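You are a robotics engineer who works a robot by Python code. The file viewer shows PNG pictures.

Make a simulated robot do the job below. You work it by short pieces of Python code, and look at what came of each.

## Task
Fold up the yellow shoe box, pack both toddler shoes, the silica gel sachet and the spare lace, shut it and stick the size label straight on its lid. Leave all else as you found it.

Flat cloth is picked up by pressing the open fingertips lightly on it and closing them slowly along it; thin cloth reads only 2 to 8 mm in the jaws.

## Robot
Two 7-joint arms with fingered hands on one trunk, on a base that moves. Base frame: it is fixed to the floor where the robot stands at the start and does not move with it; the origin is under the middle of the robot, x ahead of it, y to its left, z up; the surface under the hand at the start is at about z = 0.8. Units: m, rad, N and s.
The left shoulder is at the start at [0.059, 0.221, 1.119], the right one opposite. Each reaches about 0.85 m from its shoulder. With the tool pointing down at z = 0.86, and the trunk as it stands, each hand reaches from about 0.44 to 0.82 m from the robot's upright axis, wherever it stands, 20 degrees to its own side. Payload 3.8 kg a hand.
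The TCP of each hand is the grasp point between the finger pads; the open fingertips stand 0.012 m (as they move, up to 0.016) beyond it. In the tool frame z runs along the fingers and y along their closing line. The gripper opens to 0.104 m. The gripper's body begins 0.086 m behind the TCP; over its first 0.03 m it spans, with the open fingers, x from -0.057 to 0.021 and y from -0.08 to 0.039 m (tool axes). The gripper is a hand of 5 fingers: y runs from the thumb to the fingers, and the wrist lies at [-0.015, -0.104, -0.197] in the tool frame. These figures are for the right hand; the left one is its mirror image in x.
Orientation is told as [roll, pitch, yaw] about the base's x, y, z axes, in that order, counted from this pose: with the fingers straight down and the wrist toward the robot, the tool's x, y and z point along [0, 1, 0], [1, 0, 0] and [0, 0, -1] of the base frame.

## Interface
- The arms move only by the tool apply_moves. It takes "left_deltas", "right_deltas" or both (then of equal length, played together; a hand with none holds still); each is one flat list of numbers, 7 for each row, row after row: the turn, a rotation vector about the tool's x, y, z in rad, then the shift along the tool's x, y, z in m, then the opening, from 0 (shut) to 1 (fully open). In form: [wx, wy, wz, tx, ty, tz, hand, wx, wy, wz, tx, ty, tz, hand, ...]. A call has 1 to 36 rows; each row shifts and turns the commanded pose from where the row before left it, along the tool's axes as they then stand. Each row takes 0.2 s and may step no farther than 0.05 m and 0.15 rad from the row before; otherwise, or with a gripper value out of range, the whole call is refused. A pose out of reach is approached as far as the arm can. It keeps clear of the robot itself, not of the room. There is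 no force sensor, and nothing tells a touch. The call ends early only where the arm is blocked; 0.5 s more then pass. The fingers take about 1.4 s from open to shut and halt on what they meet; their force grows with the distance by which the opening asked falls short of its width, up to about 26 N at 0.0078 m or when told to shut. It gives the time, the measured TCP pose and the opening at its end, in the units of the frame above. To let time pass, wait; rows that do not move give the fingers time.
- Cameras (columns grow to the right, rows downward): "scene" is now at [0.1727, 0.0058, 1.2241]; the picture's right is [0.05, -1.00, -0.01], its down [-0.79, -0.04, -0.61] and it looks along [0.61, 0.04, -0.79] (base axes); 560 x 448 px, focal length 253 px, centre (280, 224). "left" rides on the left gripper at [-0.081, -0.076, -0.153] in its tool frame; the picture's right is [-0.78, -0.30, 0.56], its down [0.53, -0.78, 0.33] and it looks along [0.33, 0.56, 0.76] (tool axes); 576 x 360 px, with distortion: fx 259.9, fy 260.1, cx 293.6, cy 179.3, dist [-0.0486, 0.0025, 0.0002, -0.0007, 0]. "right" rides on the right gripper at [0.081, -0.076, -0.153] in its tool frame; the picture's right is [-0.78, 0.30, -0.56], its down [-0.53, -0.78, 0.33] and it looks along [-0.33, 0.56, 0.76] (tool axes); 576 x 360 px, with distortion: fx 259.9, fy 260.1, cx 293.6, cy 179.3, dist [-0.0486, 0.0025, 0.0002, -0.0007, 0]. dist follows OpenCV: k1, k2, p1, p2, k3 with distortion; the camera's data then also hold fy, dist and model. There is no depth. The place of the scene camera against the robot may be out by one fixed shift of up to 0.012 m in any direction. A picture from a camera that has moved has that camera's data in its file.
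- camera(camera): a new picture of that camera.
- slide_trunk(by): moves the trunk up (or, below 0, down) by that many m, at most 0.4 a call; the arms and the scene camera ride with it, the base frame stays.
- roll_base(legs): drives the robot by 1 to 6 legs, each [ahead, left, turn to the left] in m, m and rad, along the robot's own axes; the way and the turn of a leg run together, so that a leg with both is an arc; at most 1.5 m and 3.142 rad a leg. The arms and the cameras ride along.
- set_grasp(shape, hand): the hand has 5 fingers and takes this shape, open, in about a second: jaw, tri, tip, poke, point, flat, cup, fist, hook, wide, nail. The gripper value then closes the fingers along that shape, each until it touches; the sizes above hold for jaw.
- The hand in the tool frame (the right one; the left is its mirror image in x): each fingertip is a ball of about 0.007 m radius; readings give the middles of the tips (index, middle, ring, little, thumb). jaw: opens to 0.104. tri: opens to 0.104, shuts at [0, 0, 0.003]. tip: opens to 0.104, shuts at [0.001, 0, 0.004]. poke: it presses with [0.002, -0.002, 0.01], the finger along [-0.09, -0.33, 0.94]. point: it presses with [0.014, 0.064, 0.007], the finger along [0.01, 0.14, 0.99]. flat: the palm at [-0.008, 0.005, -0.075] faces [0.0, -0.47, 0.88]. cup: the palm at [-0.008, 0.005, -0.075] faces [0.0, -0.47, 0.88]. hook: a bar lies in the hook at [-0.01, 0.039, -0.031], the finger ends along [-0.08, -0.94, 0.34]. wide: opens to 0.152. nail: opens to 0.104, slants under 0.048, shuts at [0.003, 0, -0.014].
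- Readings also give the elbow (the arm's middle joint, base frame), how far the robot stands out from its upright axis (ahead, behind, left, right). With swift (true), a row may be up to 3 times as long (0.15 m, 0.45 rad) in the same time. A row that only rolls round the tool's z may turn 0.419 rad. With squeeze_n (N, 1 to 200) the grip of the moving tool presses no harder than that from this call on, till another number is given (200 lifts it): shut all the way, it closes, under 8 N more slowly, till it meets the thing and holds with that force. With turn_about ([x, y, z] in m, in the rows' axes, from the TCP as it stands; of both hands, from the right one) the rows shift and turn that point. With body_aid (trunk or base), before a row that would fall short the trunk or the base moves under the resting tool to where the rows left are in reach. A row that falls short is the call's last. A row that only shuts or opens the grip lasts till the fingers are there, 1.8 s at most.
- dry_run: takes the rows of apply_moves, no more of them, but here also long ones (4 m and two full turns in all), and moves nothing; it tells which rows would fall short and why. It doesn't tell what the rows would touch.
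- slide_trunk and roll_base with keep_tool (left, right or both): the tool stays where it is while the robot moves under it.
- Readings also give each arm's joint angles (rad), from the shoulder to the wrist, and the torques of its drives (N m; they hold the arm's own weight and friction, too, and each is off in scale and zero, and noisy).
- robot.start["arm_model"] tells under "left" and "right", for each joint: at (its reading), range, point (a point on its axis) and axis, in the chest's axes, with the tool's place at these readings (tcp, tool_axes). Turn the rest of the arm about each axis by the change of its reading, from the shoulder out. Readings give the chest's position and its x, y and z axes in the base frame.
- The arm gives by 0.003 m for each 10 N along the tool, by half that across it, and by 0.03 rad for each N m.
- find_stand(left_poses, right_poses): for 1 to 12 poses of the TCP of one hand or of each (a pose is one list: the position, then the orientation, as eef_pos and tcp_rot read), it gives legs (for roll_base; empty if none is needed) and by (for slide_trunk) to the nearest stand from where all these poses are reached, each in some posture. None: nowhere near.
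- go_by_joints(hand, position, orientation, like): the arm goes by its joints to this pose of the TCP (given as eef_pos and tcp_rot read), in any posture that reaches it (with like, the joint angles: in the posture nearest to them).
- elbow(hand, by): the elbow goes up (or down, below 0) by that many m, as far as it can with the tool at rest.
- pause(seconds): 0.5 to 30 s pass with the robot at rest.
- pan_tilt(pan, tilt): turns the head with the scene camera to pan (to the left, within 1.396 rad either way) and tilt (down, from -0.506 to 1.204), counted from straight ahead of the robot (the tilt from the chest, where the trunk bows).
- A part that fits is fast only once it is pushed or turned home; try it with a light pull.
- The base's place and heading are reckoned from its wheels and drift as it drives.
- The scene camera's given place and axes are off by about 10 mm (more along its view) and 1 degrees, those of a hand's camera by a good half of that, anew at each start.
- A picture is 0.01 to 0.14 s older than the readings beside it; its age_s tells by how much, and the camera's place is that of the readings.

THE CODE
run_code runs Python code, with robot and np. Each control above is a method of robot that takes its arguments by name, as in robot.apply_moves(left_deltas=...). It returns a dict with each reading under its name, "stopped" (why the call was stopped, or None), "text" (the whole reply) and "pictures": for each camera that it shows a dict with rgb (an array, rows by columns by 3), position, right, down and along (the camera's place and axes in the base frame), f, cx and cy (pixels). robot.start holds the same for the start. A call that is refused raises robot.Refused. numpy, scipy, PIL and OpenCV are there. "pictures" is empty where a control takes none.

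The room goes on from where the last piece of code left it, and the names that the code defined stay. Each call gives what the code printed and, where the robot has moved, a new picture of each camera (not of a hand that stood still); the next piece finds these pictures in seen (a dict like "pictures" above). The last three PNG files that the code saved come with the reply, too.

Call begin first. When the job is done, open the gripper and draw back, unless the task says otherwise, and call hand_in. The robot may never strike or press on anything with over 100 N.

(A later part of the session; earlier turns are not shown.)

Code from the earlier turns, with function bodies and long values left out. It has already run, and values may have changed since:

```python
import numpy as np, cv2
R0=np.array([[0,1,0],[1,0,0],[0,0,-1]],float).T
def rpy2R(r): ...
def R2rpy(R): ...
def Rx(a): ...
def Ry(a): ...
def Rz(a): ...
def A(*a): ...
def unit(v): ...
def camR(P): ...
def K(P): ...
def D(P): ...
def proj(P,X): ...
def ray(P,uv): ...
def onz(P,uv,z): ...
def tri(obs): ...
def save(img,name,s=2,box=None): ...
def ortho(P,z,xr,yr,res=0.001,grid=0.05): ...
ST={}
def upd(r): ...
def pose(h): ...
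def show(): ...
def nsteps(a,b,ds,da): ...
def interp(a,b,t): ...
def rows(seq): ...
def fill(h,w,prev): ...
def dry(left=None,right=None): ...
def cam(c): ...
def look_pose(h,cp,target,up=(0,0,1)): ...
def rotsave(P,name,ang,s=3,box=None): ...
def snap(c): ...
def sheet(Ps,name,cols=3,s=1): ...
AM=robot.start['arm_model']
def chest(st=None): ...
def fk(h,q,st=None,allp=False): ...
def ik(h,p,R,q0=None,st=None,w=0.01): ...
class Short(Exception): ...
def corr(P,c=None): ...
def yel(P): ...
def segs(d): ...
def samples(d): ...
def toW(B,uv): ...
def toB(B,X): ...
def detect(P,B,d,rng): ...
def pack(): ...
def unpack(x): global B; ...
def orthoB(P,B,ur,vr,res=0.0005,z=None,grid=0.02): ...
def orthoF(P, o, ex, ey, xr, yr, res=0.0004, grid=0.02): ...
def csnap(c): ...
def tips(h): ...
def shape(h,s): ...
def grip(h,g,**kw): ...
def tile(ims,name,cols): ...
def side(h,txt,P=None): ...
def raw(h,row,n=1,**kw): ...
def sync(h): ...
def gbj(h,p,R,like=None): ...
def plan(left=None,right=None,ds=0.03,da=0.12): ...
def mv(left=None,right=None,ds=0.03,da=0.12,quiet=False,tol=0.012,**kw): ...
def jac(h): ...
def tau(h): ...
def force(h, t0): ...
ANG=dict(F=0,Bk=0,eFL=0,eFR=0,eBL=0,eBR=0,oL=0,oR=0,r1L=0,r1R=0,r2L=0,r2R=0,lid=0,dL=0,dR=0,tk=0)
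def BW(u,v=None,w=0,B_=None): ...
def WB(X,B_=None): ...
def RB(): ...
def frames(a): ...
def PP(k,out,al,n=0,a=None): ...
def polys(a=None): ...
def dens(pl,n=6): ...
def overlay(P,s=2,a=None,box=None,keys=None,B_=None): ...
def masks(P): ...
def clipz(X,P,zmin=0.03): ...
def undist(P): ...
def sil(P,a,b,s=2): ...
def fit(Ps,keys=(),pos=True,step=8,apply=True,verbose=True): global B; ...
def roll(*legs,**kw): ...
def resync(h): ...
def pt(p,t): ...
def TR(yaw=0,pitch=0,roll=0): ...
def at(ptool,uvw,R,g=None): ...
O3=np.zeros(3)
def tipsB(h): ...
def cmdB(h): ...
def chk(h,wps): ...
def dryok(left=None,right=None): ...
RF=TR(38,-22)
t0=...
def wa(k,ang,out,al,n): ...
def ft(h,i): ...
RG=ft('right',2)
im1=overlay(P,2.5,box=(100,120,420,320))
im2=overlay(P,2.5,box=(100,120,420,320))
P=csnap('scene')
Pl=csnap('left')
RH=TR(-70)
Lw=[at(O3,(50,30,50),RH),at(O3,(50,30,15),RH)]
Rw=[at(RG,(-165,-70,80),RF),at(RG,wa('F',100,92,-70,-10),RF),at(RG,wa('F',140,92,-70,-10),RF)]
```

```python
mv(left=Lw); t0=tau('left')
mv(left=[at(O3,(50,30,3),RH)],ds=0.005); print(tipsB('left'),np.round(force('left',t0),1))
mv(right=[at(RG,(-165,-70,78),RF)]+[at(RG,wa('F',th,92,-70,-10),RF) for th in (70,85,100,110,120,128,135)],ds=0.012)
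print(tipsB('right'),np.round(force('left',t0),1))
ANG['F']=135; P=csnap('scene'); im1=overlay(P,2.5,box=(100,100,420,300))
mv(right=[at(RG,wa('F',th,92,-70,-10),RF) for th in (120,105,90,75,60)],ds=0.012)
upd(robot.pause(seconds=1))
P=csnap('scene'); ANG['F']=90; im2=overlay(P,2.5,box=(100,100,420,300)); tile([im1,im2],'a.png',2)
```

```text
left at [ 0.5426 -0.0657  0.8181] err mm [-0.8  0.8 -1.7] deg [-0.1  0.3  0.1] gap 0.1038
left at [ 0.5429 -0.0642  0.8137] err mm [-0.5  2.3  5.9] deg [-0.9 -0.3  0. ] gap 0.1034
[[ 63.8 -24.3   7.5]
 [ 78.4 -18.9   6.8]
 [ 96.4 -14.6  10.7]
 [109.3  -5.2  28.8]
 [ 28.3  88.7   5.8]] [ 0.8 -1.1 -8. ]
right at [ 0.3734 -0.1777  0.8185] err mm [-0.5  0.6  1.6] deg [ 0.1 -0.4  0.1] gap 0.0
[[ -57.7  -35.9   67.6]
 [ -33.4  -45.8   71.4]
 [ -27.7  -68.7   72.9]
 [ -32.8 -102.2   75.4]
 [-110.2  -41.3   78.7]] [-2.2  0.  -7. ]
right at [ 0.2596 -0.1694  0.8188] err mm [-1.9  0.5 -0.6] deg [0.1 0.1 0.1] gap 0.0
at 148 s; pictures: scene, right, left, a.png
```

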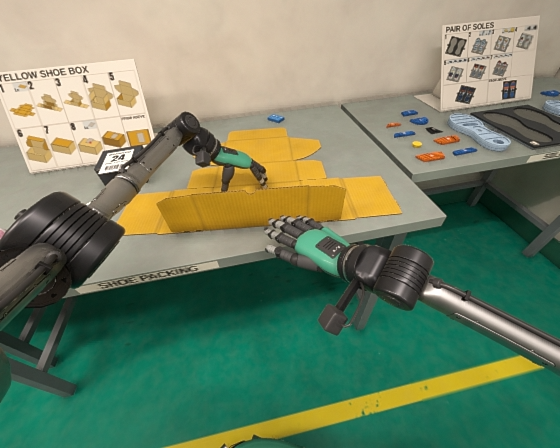

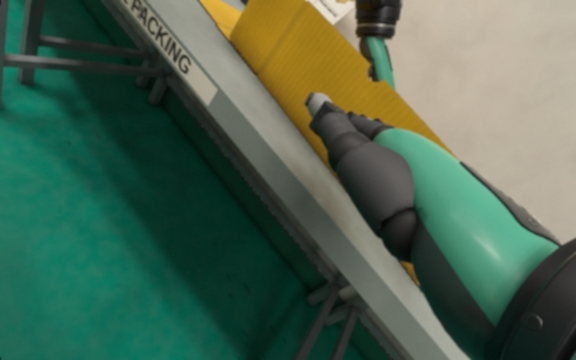

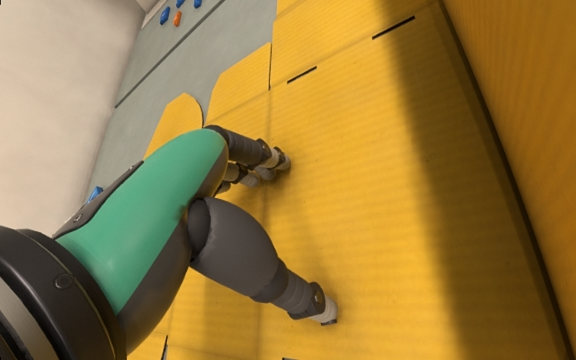

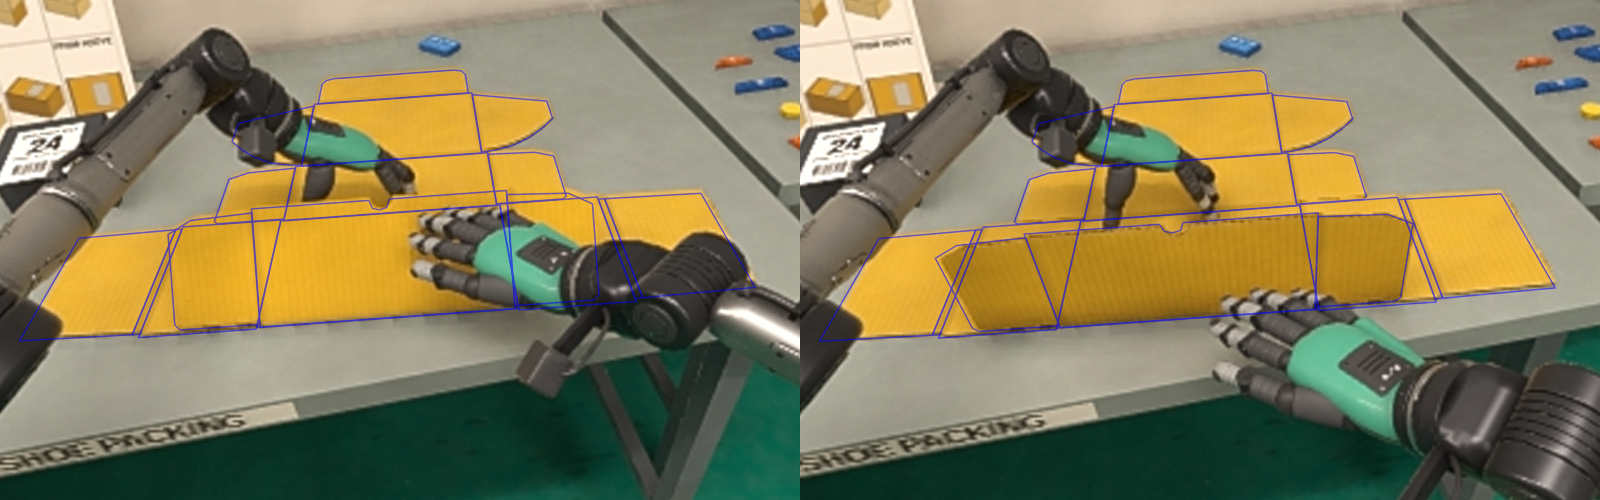

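```python
lib8=r'''
def st_at(x,y,th,st=None):
    st=st or ST; bx,by,bh=st['robot x, y, heading']; cp,cR=chest(st)
    Rr=Rz(np.degrees(th-bh)); p=A(x,y,0)+Rr@(cp-A(bx,by,0))
    return {'chest position':p,'chest axes':(Rr@cR).T}
def wristd(h,p,R,st):
    cp,cR=chest(st); sh=cp+cR@np.array(AM[h]['point'][1]); w=p+R@A(0.015 if h=='left' else -0.015,-0.104,-0.197)
    return np.linalg.norm(w-sh)
QN=A(1.1,0.8,-0.7,1.5,1.3,-1.2,-0.3)
def evalst(x,y,th,poses,q0=None,show_=True):
    st=st_at(x,y,th)
    for h,ps in poses.items():
        q=np.array((q0 or {}).get(h,QN)); out=[]
        for w in ps:
            q,e=ik(h,w[0],w[1],q,st); el=fk(h,q,st,True)[2][3]
            out.append('%s d%.2f e%.3f elz%.2f'%(np.round(q,1),wristd(h,w[0],w[1],st),e,el[2]))
        print(h,*out,sep='\n   ')
def goto(x,y,thdeg,**kw):
    bx,by,bh=ST['robot x, y, heading']; dth=np.radians(thdeg)-bh
    dd=Rz(-np.degrees(bh))@A(x-bx,y-by,0)
    # leg is an arc: turn the chord back by half the turn
    ch=Rz(-np.degrees(dth)/2)@dd
    if abs(dth)>1e-3: ch=ch*(dth/2)/np.sin(dth/2)
    return roll([ch[0],ch[1],dth],**kw)
FD=unit((0,0.755,0.656)); FN=unit((0,-0.656,0.755))   # flat hand: finger direction, pad normal
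def Rfrom(ta,tb,wa_,wb):
    # tool vector ta -> blank vector wa_, tb -> (as near as can be) wb
    def fr(a,b):
        a=unit(a); b=unit(np.array(b)-a*(a@np.array(b))); return np.array([a,b,np.cross(a,b)]).T
    return RB()@fr(wa_,wb)@fr(ta,tb).T
def sd(a): return np.sin(np.radians(a))
def cd(a): return np.cos(np.radians(a))
'''
open('/workdir/lib8.py','w').write(lib8); exec(lib8)
ANG['F']=90
mv(left=[at(O3,(50,30,40),RH),at(O3,(10,60,190),RH)],right=[at(RG,(-170,-90,90),RF),at(RG,(-160,-160,190),RF)])
MD=ft('right',1); print(ST['right_fingertips'])
def backpose(th,slope,r=85,v=-95,n=-10,dn=0):
    a=dict(ANG);a['Bk']=th; o,e1,e2,e3=frames(a)['Bk']
    dirn=cd(slope)*e2-sd(slope)*e3+dn*e1
    R=Rfrom(FD,FN,dirn,e3); return at(MD,o+r*e1+v*e2+n*e3,R)
Rp=[backpose(0,25,60,-230,8),backpose(0,20,80,-110,5),backpose(30,0),backpose(60,-10,dn=-0.2),backpose(100,-10,dn=-0.4),backpose(135,-15,dn=-0.3)]
Lp=[at(O3,(-25,30,5),TR(-80))]
for s_ in[(0.0,-0.25,10),(0.02,-0.30,0)]:
    print(s_); evalst(s_[0],s_[1],np.radians(s_[2]),{'right':Rp,'left':Lp},{'right':A(1.1,0.8,-0.7,1.3,0,-1.0,-1.5)})
```

```text
left at [ 0.5054 -0.0332  0.9945] err mm [-0.4  0.4 -0.3] deg [-0.1  0.1  0.1] gap 0.0988
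right at [ 0.2346 -0.2569  0.9357] err mm [-0.9  1.3  1. ] deg [0.1 0.2 0.1] gap 0.0
[[0.0111, 0.0929, -0.0205], [-0.0107, 0.1059, -0.0187], [-0.033, 0.0965, -0.0236], [-0.0554, 0.0756, -0.0354], [0.0403, 0.0555, -0.0475]]
(0.0, -0.25, 10)
right
   [ 1.1  1.  -1.1  1.2 -0.4  1.1 -1.7] d0.54 e0.000 elz1.02
   [ 1.1  0.7 -1.2  1.1 -0.4  1.  -1.7] d0.56 e0.000 elz0.99
   [ 1.   0.6 -0.9  0.8 -0.3  1.3 -2.5] d0.59 e0.000 elz0.95
   [ 1.2  0.5 -1.   0.7 -0.5  1.7 -2.8] d0.60 e0.000 elz0.99
   [ 1.   0.9 -1.   1.6 -0.9  1.2 -3. ] d0.48 e0.000 elz1.00
   [ 0.5  0.8 -0.5  2.  -1.6  1.1 -3. ] d0.42 e0.054 elz0.94
left
   [ 1.   0.7 -0.8  1.6  1.5 -1.4 -1. ] d0.47 e0.000 elz0.96
(0.02, -0.3, 0)
right
   [ 1.2  0.7 -1.3  1.2 -0.5  1.  -1.7] d0.55 e0.000 elz1.01
   [ 1.2  0.4 -1.3  0.9 -0.4  1.  -1.7] d0.58 e0.000 elz0.99
   [ 1.1  0.2 -1.1  0.6 -0.3  1.3 -2.5] d0.61 e0.000 elz0.96
   [ 1.3  0.  -1.2  0.2 -0.5  1.7 -2.9] d0.62 e0.000 elz1.01
   [ 1.2  0.6 -1.2  1.4 -0.9  1.1 -2.9] d0.51 e0.000 elz1.00
   [ 0.9  0.7 -0.9  1.9 -1.6  1.  -3. ] d0.44 e0.038 elz0.94
left
   [ 0.7  1.1 -0.6  1.8  1.7 -1.2 -1.1] d0.42 e0.000 elz1.01
at 150 s; pictures: scene, right, left
```

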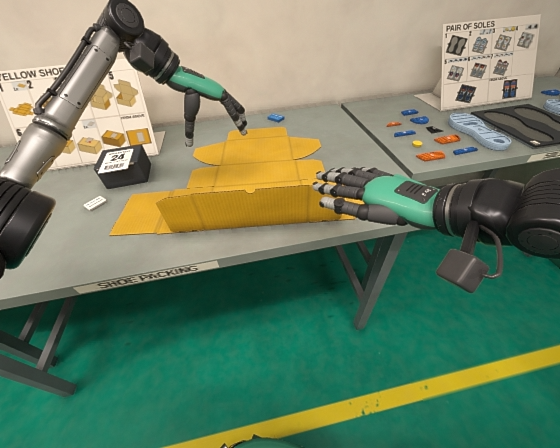

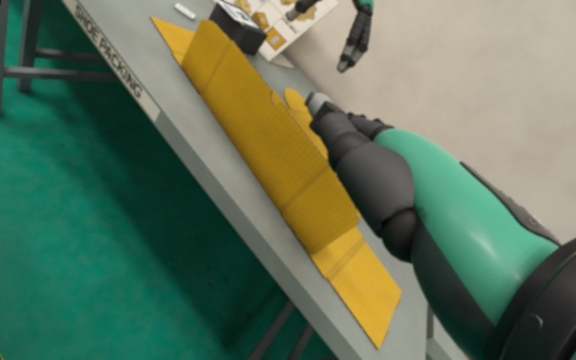

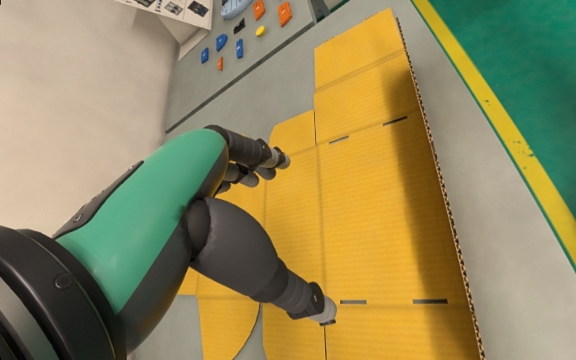

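```python
def rob(p,R=None):
    bx,by,bh=ST['robot x, y, heading']; Rr=Rz(np.degrees(bh))
    return (A(bx,by,0)+Rr@np.array(p,float), Rr@(R0 if R is None else R))
def carry(h,z=1.06,x=0.47,y=0.30):
    s=1 if h=='left' else -1
    return rob((x,s*y,z),Rz(-s*20)@R0)
mv(left=[carry('left')],right=[carry('right')])
goto(0.02,-0.28,8); resync('left'); resync('right')
pt(0.15,0.72)
P=csnap('scene'); Pl=csnap('left'); Pr=csnap('right')
for Q in(P,Pl,Pr): fit([Q],[],apply=False)
fit([P,Pl,Pr],[])
save(overlay(P,2),'a.png',1)
```

```text
left at [0.3451 0.0224 1.0613] err mm [0.4 2.1 1.3] deg [0.2 0.1 0.1] gap 0.0988
right at [ 0.1081 -0.5311  1.0603] err mm [-3.5  1.4  0.3] deg [-0.  -0.2 -0.1] gap 0.0
base [0.0249, -0.2829, 0.143] None
left gbj at [0.4424 0.0799 1.0622] q [ 1.07  1.37 -0.39  2.08  1.52 -1.46  0.29] None
right gbj at [ 0.5285 -0.5141  1.0594] q [ 1.39  1.46 -0.76  2.1   1.59 -1.36  0.29] None
fit 8186 -> 7315 B [ 0.4893 -0.0911] -3.41 {'F': 90.0}
fit 3510 -> 1914 B [ 0.4883 -0.0901] -3.53 {'F': 90.0}
fit 2565 -> 1980 B [ 0.4953 -0.0936] -4.28 {'F': 90.0}
fit 14261 -> 11103 B [ 0.4893 -0.0921] -3.16 {'F': 90.0}
at 158 s; pictures: scene, right, left, a.png
```

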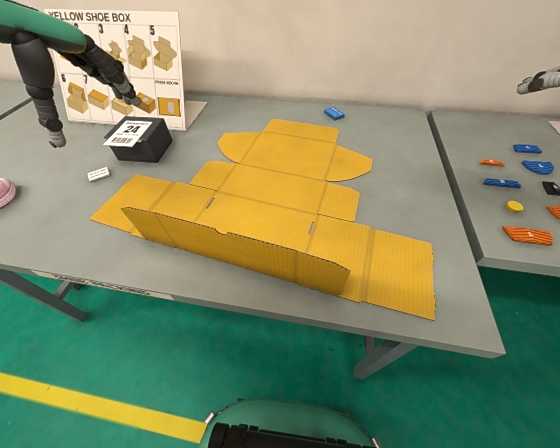

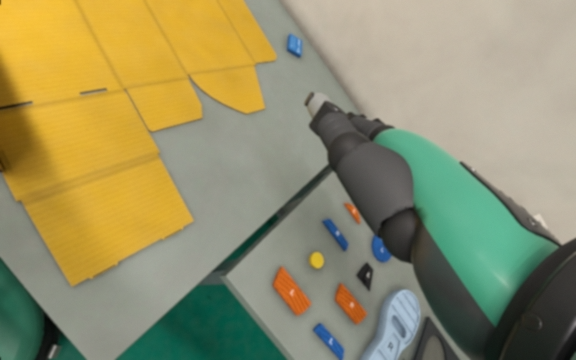

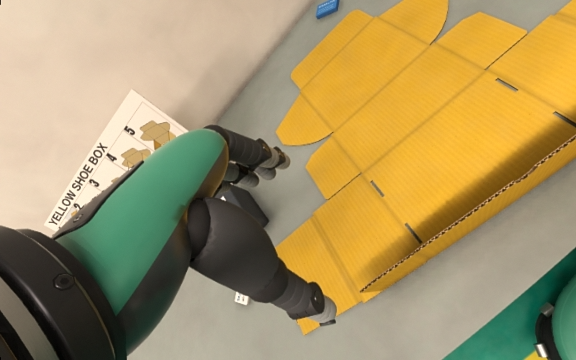

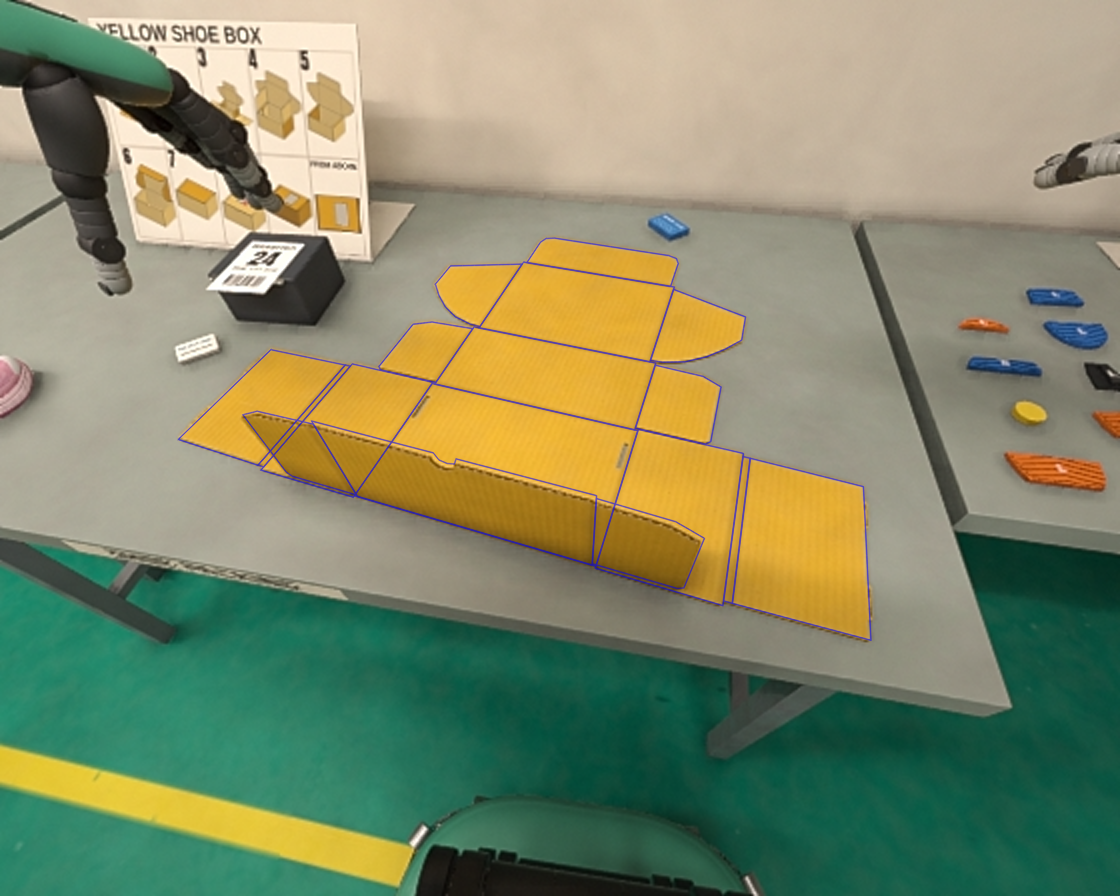

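```python
ANG['F']=88
def up(w,dw): return (w[0]+A(0,0,dw/1000),)+tuple(w[1:])
Rdown=Rfrom(FD,FN,(0.5,0.8,-0.3),(0,0,-1)); Rside=Rfrom(FD,FN,(0.3,0.9,-0.3),(-1,0,0))
pre=[at(MD,(120,-220,190),Rdown),at(MD,(140,-220,170),Rside),up(backpose(0,22,62,-230,8),120)]
Rp=[backpose(0,22,62,-230,8),backpose(0,20,80,-110,5),backpose(30,0),backpose(60,-10,dn=-0.2),backpose(100,-10,dn=-0.4),backpose(135,-15,dn=-0.3)]
chk('right',pre); chk('right',pre+Rp); dryok(right=pre); 
```

```text
right ik worst 0.0 q end [ 1.28  1.07 -1.16  1.46  2.74 -1.03  1.64]
right ik worst 0.0 q end [ 0.96  0.98 -1.08  1.91  1.99 -0.81 -0.17]
dry: every row is in reach
at 158 s; pictures: scene
```

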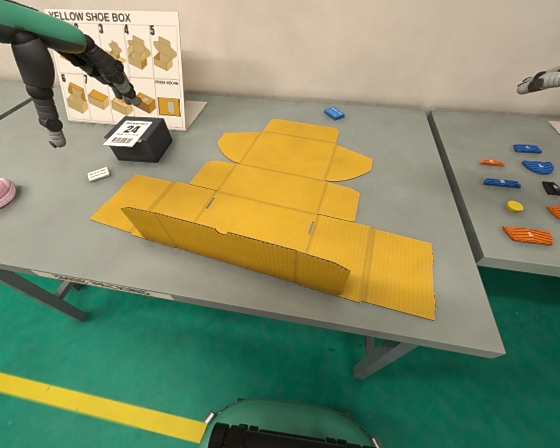

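```python
RH=TR(-80)
def hold(h,uv,R,g=1,wtop=150,w=3):
    mv(**{h:[at(O3,(uv[0],uv[1],wtop),R,g),at(O3,(uv[0],uv[1],16),R)]},quiet=True); t=tau(h)
    mv(**{h:[at(O3,(uv[0],uv[1],w),R)]},ds=0.005,quiet=True); print('hold',tipsB(h)[[0,1,2,4]].tolist(),np.round(force(h,t),1)); return t
t0=hold('left',(-20,30),RH,wtop=190)
mv(right=pre); MD=ft('right',1); print(ST['right_fingertips'])
mv(right=[backpose(0,24,85,-228,25)]); tr0=tau('right')
for n in(12,8,6,4,2):
    mv(right=[backpose(0,24,85,-228,n)],quiet=True); print(n,tipsB('right')[1],ST['right_fingertips'][1],np.round(force('right',tr0),1))
print(tipsB('right')); show()
P=csnap('scene'); uv=proj(P,BW(170,-228,0))[0].astype(int); save(P,'a.png',6,(uv[0]-70,uv[1]-50,uv[0]+90,uv[1]+40))
```

```text
hold [[-14.6, -30.6, 7.4], [2.3, -28.7, 6.2], [19.1, -26.7, 10.7], [-29.5, 86.4, 6.1]] [ 0.7 -0.7 -9.2]
right at [ 0.6345 -0.3617  1.036 ] err mm [1.1 0.2 0.4] deg [-0.3 -0.1 -0.3] gap 0.0
[[0.0118, 0.0946, -0.0211], [-0.0107, 0.1059, -0.0187], [-0.033, 0.0965, -0.0236], [-0.0554, 0.0756, -0.0354], [0.0403, 0.0555, -0.0475]]
right at [ 0.6587 -0.3573  0.934 ] err mm [2.  0.3 0.3] deg [ 0.2 -0.3 -0.1] gap 0.0
12 [ 172.4 -226.8   12.3] [-0.0107, 0.1059, -0.0187] [-2.6 -1.9 -0.2]
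8 [ 172.3 -227.6    8.9] [-0.0107, 0.1059, -0.0187] [-0.3 -0.2  0.3]
6 [ 172.4 -226.2    5.7] [-0.0107, 0.1059, -0.0187] [-0.4 -0.6  0.2]
4 [ 172.  -226.6    4.7] [-0.0107, 0.1059, -0.0187] [-0.6 -0.3  0.1]
2 [ 170.8 -227.9    2.7] [-0.0107, 0.1059, -0.0187] [-0.8 -0.2 -0.6]
[[ 193.3 -235.2   13.2]
 [ 170.8 -227.9    2.7]
 [ 148.5 -236.3    9. ]
 [ 126.  -255.8   22.8]
 [ 221.5 -275.5   36.3]]
left [ 0.4716 -0.0638  0.8136] [  0.4  -1.1 -83. ] gap 0.0975 jaw q [ 0.83  0.84 -0.7   1.75  1.58 -1.37 -1.  ] elb [0.17 0.17 0.96]
right [ 0.6559 -0.3578  0.9113] [179.3  64.8  86.1] gap 0.0 flat q [ 0.98  0.8  -0.88  1.14  2.48 -1.16  1.51] elb [ 0.32 -0.66  0.98]
t 175.3 stopped None base [0.0248, -0.2828, 0.141] trunk [-0.2, 0.257]
at 175 s; pictures: scene, right, left, a.png
```

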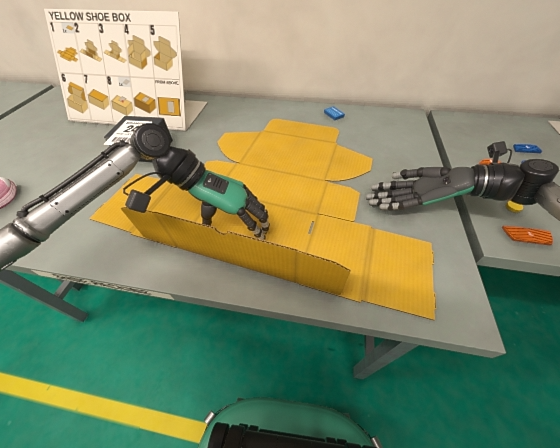

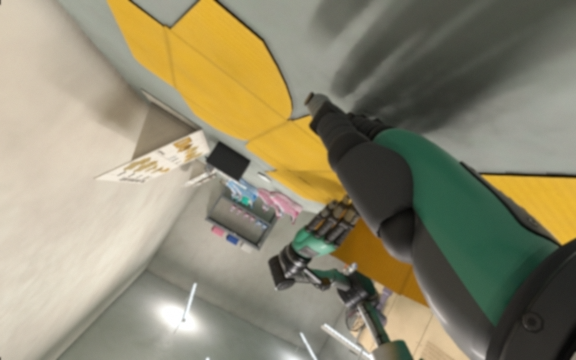

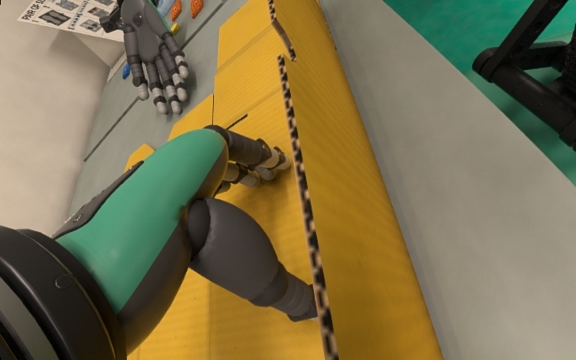

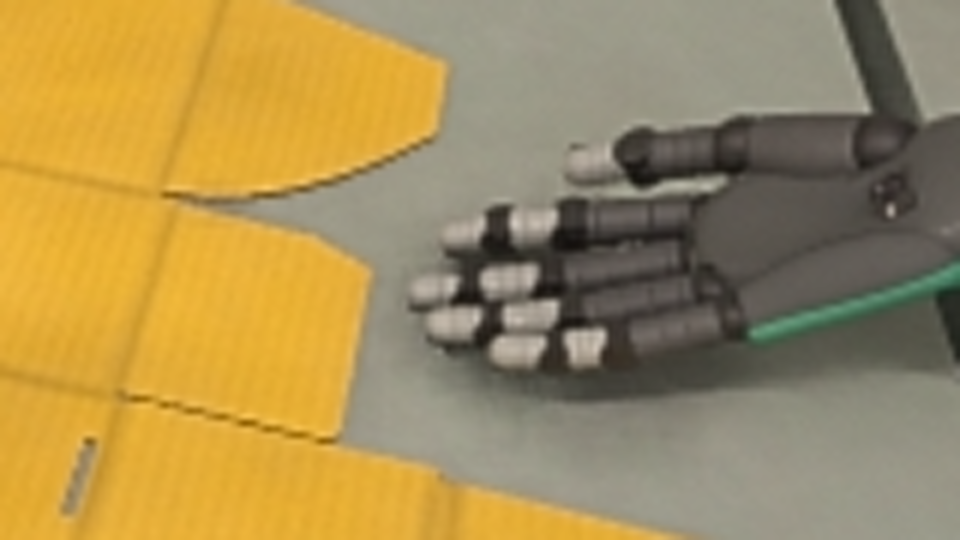

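```python
for n in(0,-2,-4):
    mv(right=[backpose(0,28,85,-226,n)],quiet=True); F=force('right',tr0); print(n,tipsB('right')[1],ST['right_fingertips'][1],np.round(F,1))
    if F[2]<-2: break
for v in(-220,-215,-211,-207):
    mv(right=[backpose(0,28,85,v,n)],quiet=True); F=force('right',tr0); print(v,tipsB('right')[1],ST['right_fingertips'][1],np.round(F,1))
P=csnap('scene'); uv=proj(P,BW(170,-228,0))[0].astype(int); save(overlay(P,6,box=(uv[0]-70,uv[1]-50,uv[0]+90,uv[1]+40)),'a.png',1)
```

```text
0 [ 170.7 -225.8    3.4] [-0.0109, 0.1048, -0.0179] [ 0.5  0.8 -1.3]
-2 [ 171.5 -224.5    1.8] [-0.0112, 0.1047, -0.0179] [-0.9  0.3 -3.1]
-220 [ 170.1 -220.5    2.7] [-0.0112, 0.1047, -0.0179] [ 0.6  1.7 -4.1]
-215 [ 169.5 -216.1    3.1] [-0.0104, 0.1045, -0.0185] [ 1.2  2.8 -6. ]
-211 [ 170.3 -213.3    2.2] [-0.0113, 0.1047, -0.0186] [ 1.   3.5 -6.6]
-207 [ 172.  -210.9    1.2] [-0.0102, 0.1052, -0.0191] [ 2.8  7.4 -8.4]
at 182 s; pictures: scene, right, a.png
```

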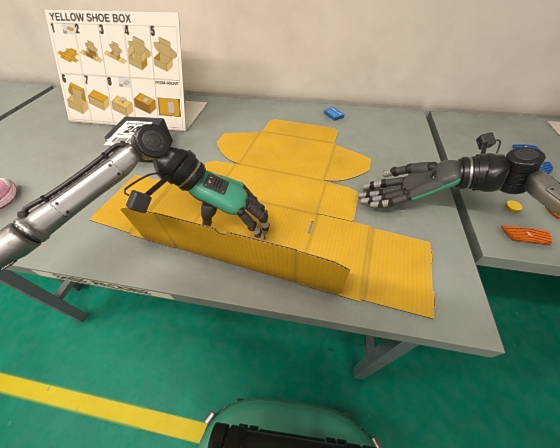

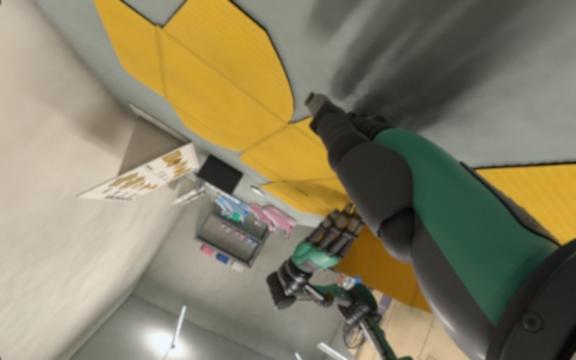

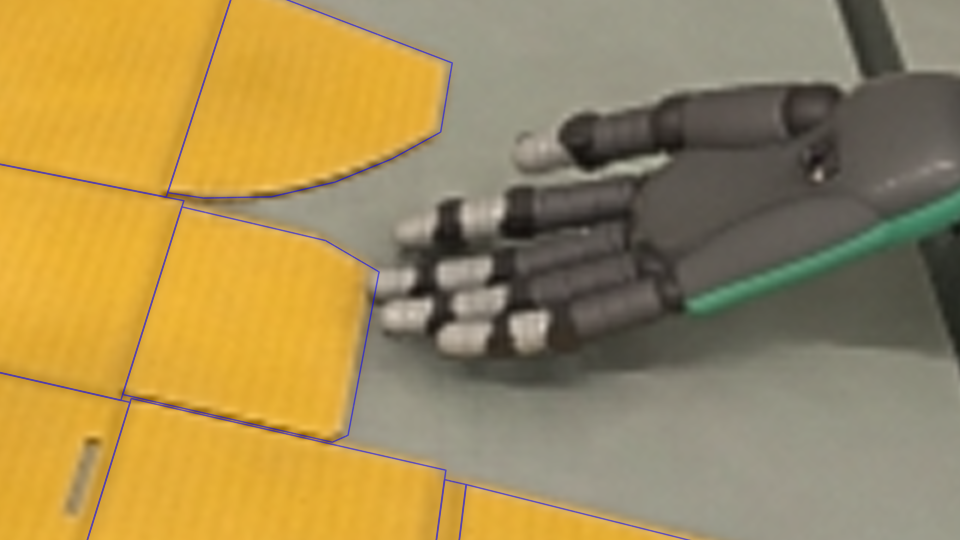

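```python
ims=[]
for v,n in((-208,3),(-207,8),(-205,14),(-202,20)):
    mv(right=[backpose(0,28,85,v,n)],quiet=True); F=force('right',tr0); print(v,tipsB('right')[1],ST['right_fingertips'][1],np.round(F,1))
    P=csnap('scene'); ims.append(overlay(P,4,box=(uv[0]-70,uv[1]-50,uv[0]+60,uv[1]+40)))
tile(ims,'a.png',2)
```

```text
-208 [ 170.3 -209.1    1.7] [-0.0113, 0.1096, -0.0251] [-1.  -1.6 -7.2]
-207 [ 171.6 -210.7    2.1] [-0.0112, 0.1101, -0.0252] [ 0.1 -0.3 -0.6]
-205 [ 172.9 -206.5   11.9] [-0.01, 0.1061, -0.0205] [-0.8 -0.8  0.5]
-202 [ 170.8 -204.9   19.1] [-0.01, 0.1061, -0.0205] [1.1 0.6 0.1]
at 189 s; pictures: scene, right, a.png
```

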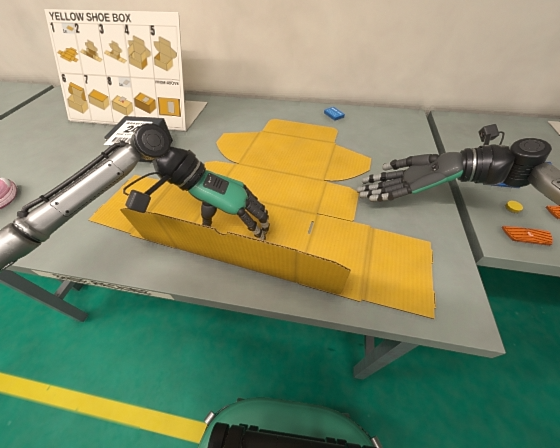

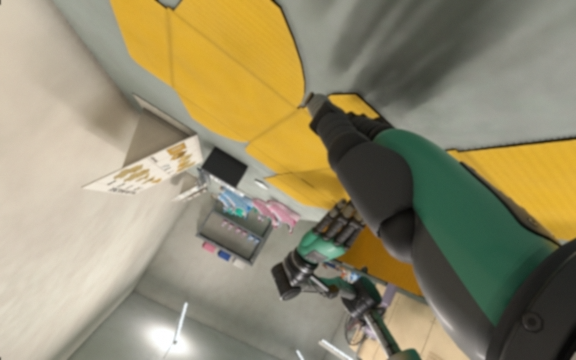

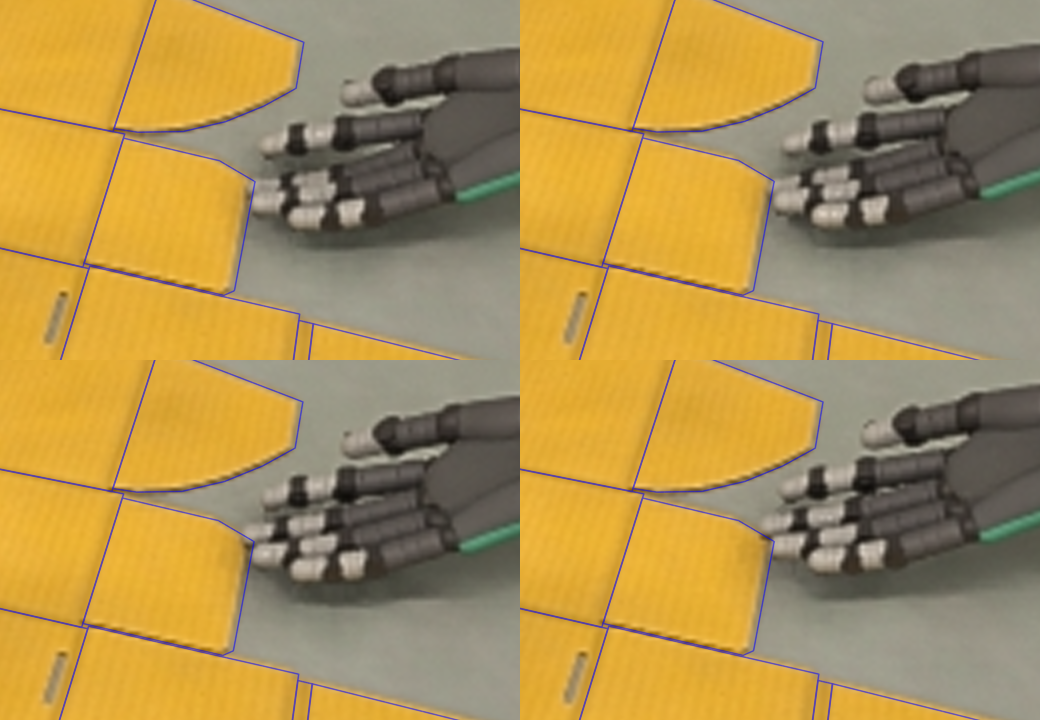

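```python
mv(right=[up(backpose(0,22,62,-230,8),120)]+pre[1::-1]+[at(O3,(150,-220,120),TR(-20,10))])
shape('right','nail'); grip('right',0.42); upd(robot.pause(seconds=0.6)); print(ST['right_fingertips'],ST['right_finger_gap'])
P=csnap('scene'); Pr=csnap('right'); fit([P,Pr],[])
RN=TR(-27,12); IX=ft('right',0)
e0=A(189,-196.5,0); nrm=A(0.886,-0.462,0)
def sc(dd,w,R=None): return at(IX,e0+dd*nrm+A(0,0,w),RN if R is None else R)
mv(right=[sc(18,25)]); tr0=tau('right')
for w in(12,8,6,4,2,0):
    mv(right=[sc(18,w)],quiet=True); F=force('right',tr0); print(w,tipsB('right')[[0,4]].tolist(),np.round(F,1))
    if F[2]<-2: break
P=csnap('scene'); Pr=csnap('right'); uv=proj(P,BW(170,-200,0))[0].astype(int)
tile([overlay(P,5,box=(uv[0]-70,uv[1]-70,uv[0]+60,uv[1]+40)),overlay(Pr,5,box=(270,140,400,250))],'a.png',2)
```

```text
right at [ 0.6293 -0.3195  0.9251] err mm [2.3 0.6 0.3] deg [-0.3 -0.2 -0.2] gap 0.0
[[0.0013, 0.0291, -0.0136], [-0.0092, -0.0044, -0.0478], [-0.0253, -0.0063, -0.0558], [-0.0364, -0.0083, -0.0621], [0.0, -0.03, -0.0154]] 0.044
fit 12434 -> 11958 B [ 0.4898 -0.0906] -3.03 {'F': 88.0}
right at [ 0.6575 -0.2929  0.8224] err mm [ 1.6 -1.4 -0.1] deg [-0.1  0.2  0.2] gap 0.0441
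12 [[205.4, -206.9, 12.6], [153.6, -182.1, 26.7]] [ 0.6  1.2 -1.5]
8 [[207.2, -205.4, 8.5], [155.4, -180.5, 22.5]] [ 0.6  1.4 -1.3]
6 [[205.6, -205.4, 6.5], [153.8, -180.6, 20.5]] [-0.1  0.9 -0.8]
4 [[204.6, -203.7, 4.9], [152.8, -178.9, 18.9]] [ 0.2  0.4 -0.8]
2 [[206.5, -204.7, 1.8], [154.6, -179.9, 15.8]] [ 0.7  1.3 -1.2]
0 [[206.0, -204.4, 1.3], [154.2, -179.6, 15.3]] [ 0.5  0.8 -3.8]
at 209 s; pictures: scene, right, a.png
```

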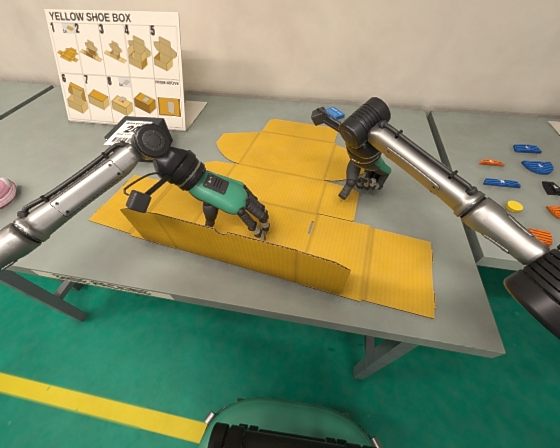

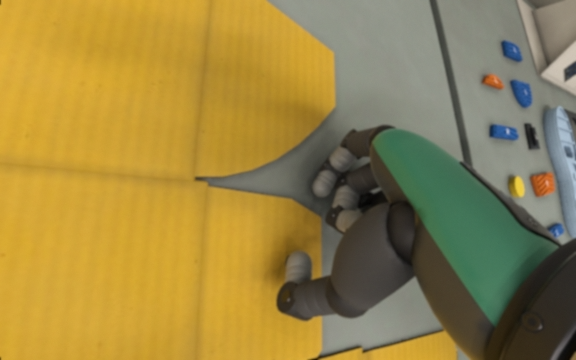

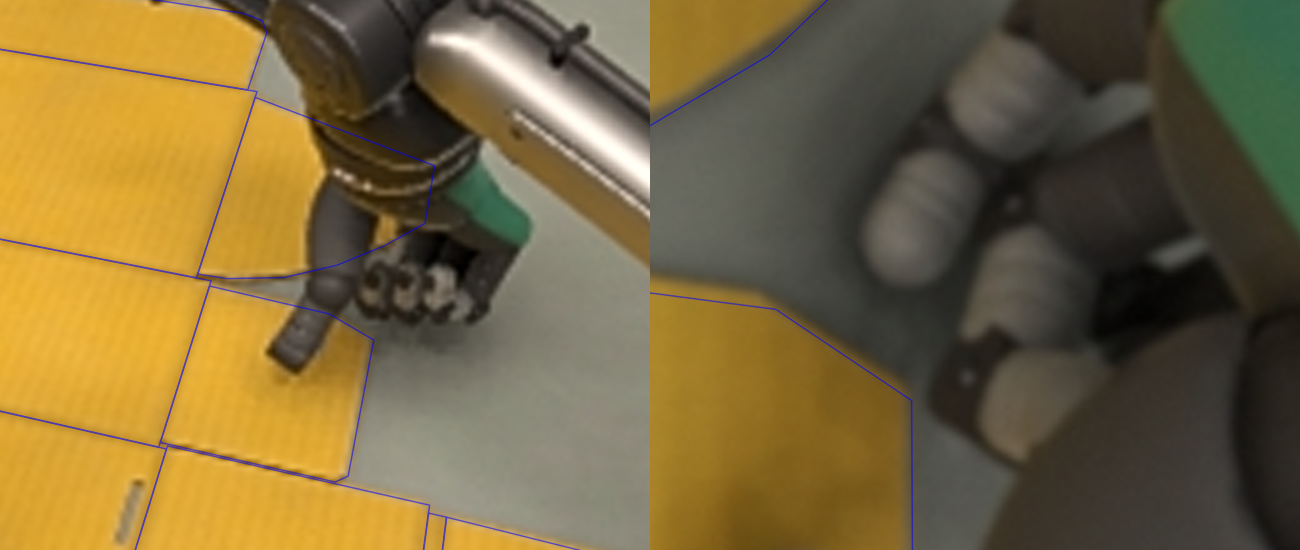

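```python
ims=[]
for dd in(13,9,6,3,0,-3):
    mv(right=[sc(dd,0.5)],quiet=True); F=force('right',tr0); print(dd,np.round((tipsB('right')[0]-e0)@nrm,1),tipsB('right')[0],ST['right_fingertips'][0],np.round(F,1))
    Pr=csnap('right'); ims.append(overlay(Pr,3,box=(250,140,400,250)))
    if np.hypot(F[0],F[1])>9: break
tile(ims,'a.png',3)
```

```text
13 13.6 [ 201.  -203.     0.7] [0.0013, 0.0291, -0.0136] [-0.5  1.9 -4.6]
9 9.7 [ 197.9 -200.5    3. ] [0.0013, 0.0291, -0.0136] [-0.9  2.  -4.7]
6 8.3 [ 196.4 -200.2    2.3] [0.0013, 0.0291, -0.0136] [-1.2  2.  -4.3]
3 6.3 [ 194.5 -199.6    2.7] [0.0009, 0.0297, -0.0138] [-1.8  1.6 -4.4]
0 3.7 [ 192.5 -197.8    2.5] [0.0007, 0.0304, -0.0135] [-3.4  2.8 -5.1]
-3 3.7 [ 191.9 -199.     3.1] [0.0006, 0.0317, -0.0141] [-4.8  3.3 -4.1]
at 212 s; pictures: scene, right, a.png
```

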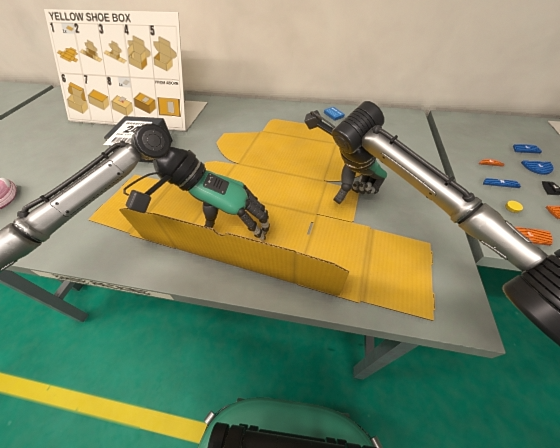

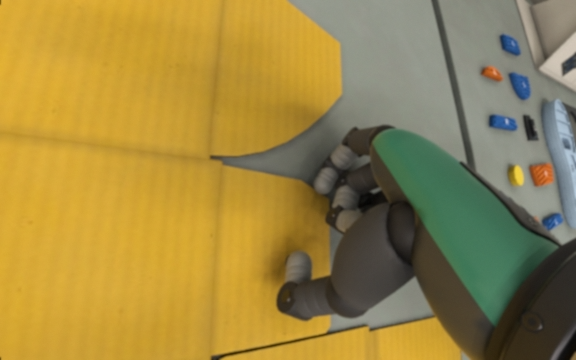

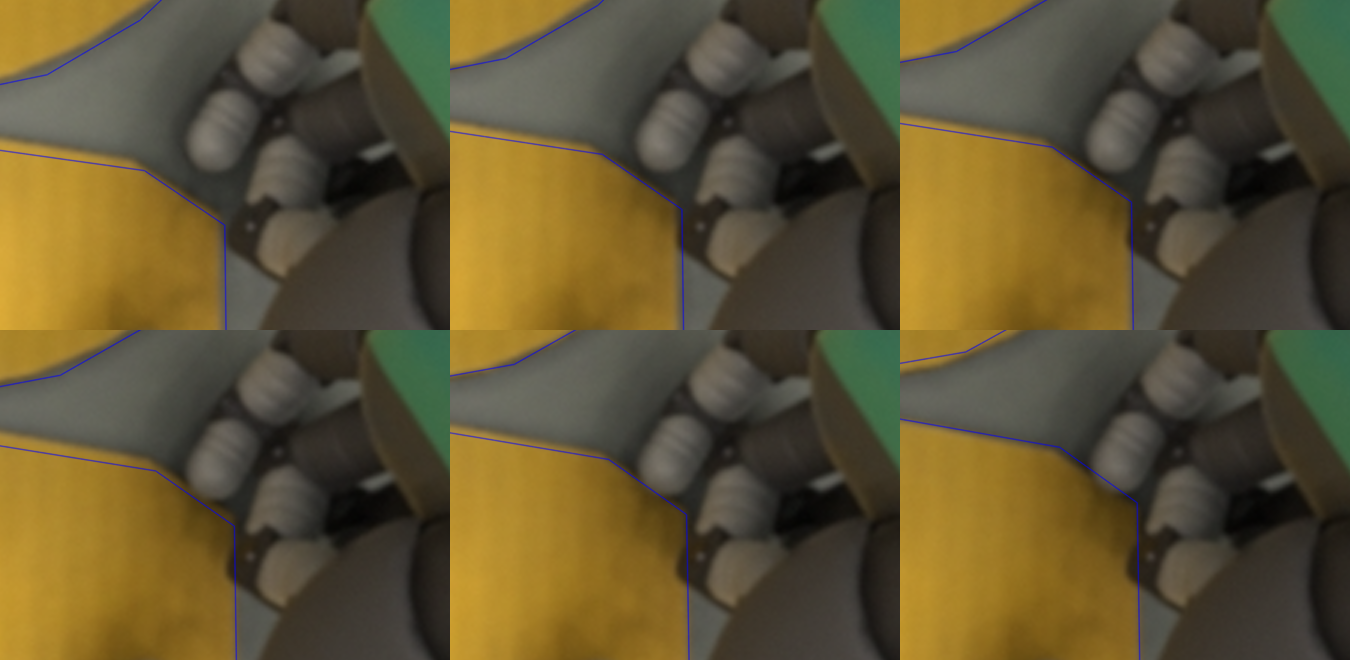

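```python
ims=[]
for dd,w in((-4,3),(-4,6),(-4,9),(-5,13),(-6,18),(-7,24)):
    mv(right=[sc(dd,w)],quiet=True); F=force('right',tr0); print(dd,np.round((tipsB('right')[0]-e0)@nrm,1),tipsB('right')[0],ST['right_fingertips'][0],np.round(F,1))
    Pr=csnap('right'); ims.append(overlay(Pr,3,box=(250,140,400,250)))
tile(ims,'a.png',3)
```

```text
-4 0.0 [ 187.6 -199.2    1.7] [0.0011, 0.03, -0.0124] [-4.6  4.7 -2.2]
-4 0.4 [ 188.9 -197.5    4.2] [0.0012, 0.0292, -0.0127] [-6.1  4.6 -1.4]
-4 -1.9 [ 186.2 -197.8   12.2] [0.0007, 0.0266, -0.0155] [-3.6  4.  -0.8]
-5 -0.7 [ 187.6 -197.7   13.2] [0.0005, 0.0293, -0.0144] [-4.3  3.2 -0.3]
-6 -1.7 [ 186.9 -196.8   17.4] [0.0007, 0.0296, -0.0136] [-4.6  3.4 -0.5]
-7 -7.5 [ 182.5 -192.7   25.8] [0.0013, 0.0271, -0.0147] [ 0.8  1.6 -1. ]
at 216 s; pictures: scene, right, a.png
```

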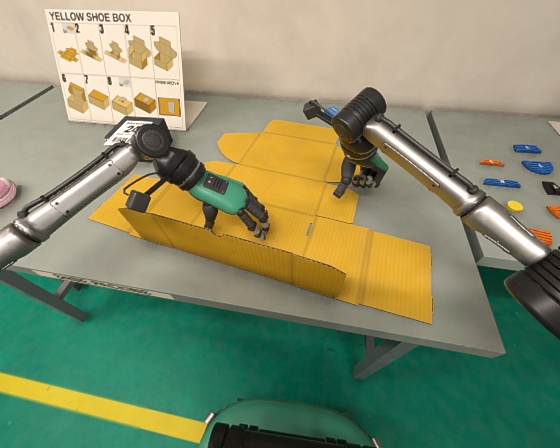

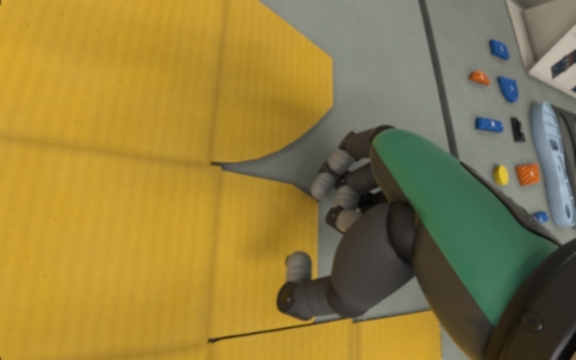

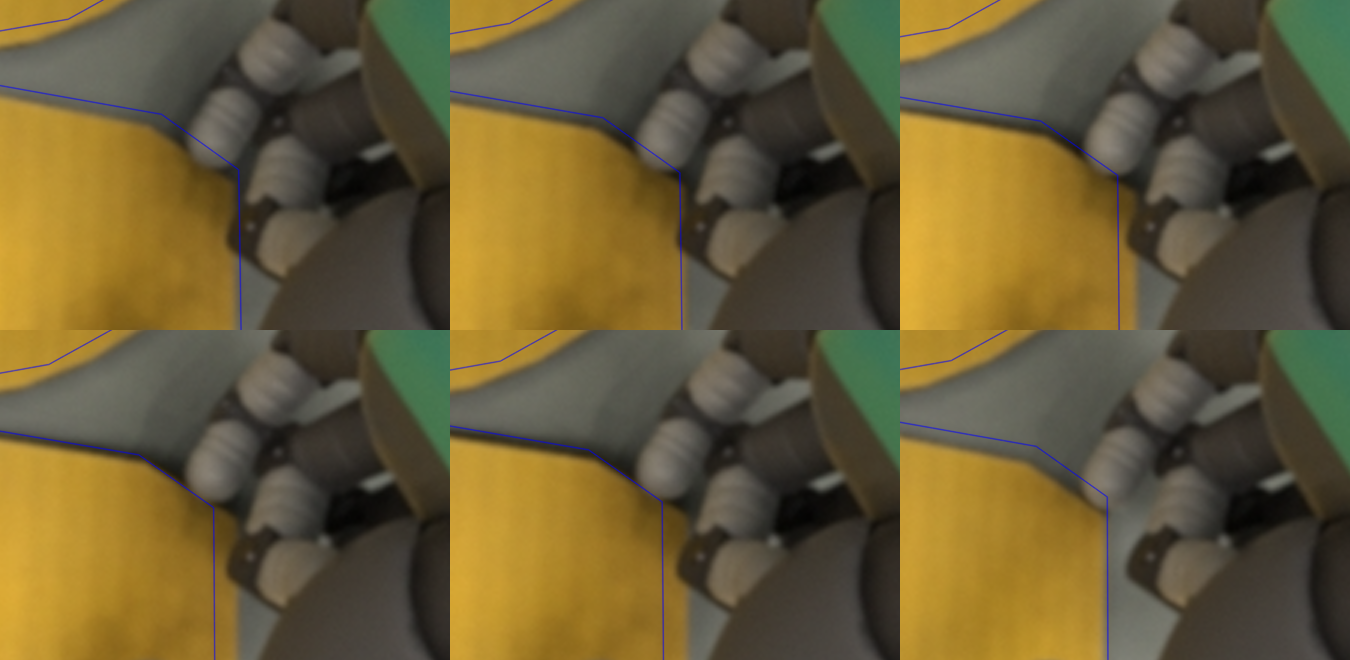

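```python
mv(left=[at(O3,(-20,30,60),RH),at(O3,(-20,40,190),RH)],right=[sc(0,140)])
shape('right','flat'); 
mv(left=[carry('left',z=1.04)],right=[carry('right',z=1.04)])
goto(0.0,-0.27,18); resync('left'); resync('right'); pt(-0.05,0.72)
P=csnap('scene'); Pl=csnap('left'); Pr=csnap('right')
fit([P,Pl,Pr],[]); fit([P,Pl,Pr],[],step=2)
Rp_=TR(0,4)
Lw=[at(O3,(-88,-55,170),Rp_,0.45),at(O3,(-89,-55,88),Rp_),at(O3,(-7,-55,172),TR(0,25)),at(O3,(10,-55,250),TR(0,25))]
chk('left',Lw[:2]); dryok(left=Lw)
save(overlay(P,2,box=(80,80,500,380)),'a.png',1)
```

```text
left at [ 0.4712 -0.0497  0.9966] err mm [-0.8 -0.1  1.8] deg [-0.1 -0.2 -0.2] gap 0.0999
right at [ 0.6413 -0.2828  0.9386] err mm [ 0.9 -0.5  1.1] deg [-0.   0.1  0.1] gap 0.0435
left at [0.4484 0.0789 1.0401] err mm [ 0.4 -1.4  0.1] deg [ 0.1 -0.1 -0.1] gap 0.0999
right at [ 0.5306 -0.5141  1.0409] err mm [-1.7 -0.3  0.9] deg [-0.2 -0.4 -0. ] gap 0.096
base [0.0012, -0.2699, 0.322] None
left gbj at [0.3554 0.1602 1.0393] q [ 0.96  1.38 -0.36  2.1   1.49 -1.4   0.28] None
right gbj at [ 0.5407 -0.4094  1.0391] q [ 0.82  1.31 -0.18  2.11  1.44 -1.47  0.28] None
fit 19454 -> 13724 B [ 0.4838 -0.0861] -3.53 {'F': 88.0}
fit 13724 -> 13724 B [ 0.4838 -0.0861] -3.53 {'F': 88.0}
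left ik worst 0.0 q end [ 1.15  0.58 -1.11  2.25  0.72 -1.65  0.99]
dry: every row is in reach
at 226 s; pictures: scene, right, left, a.png
```

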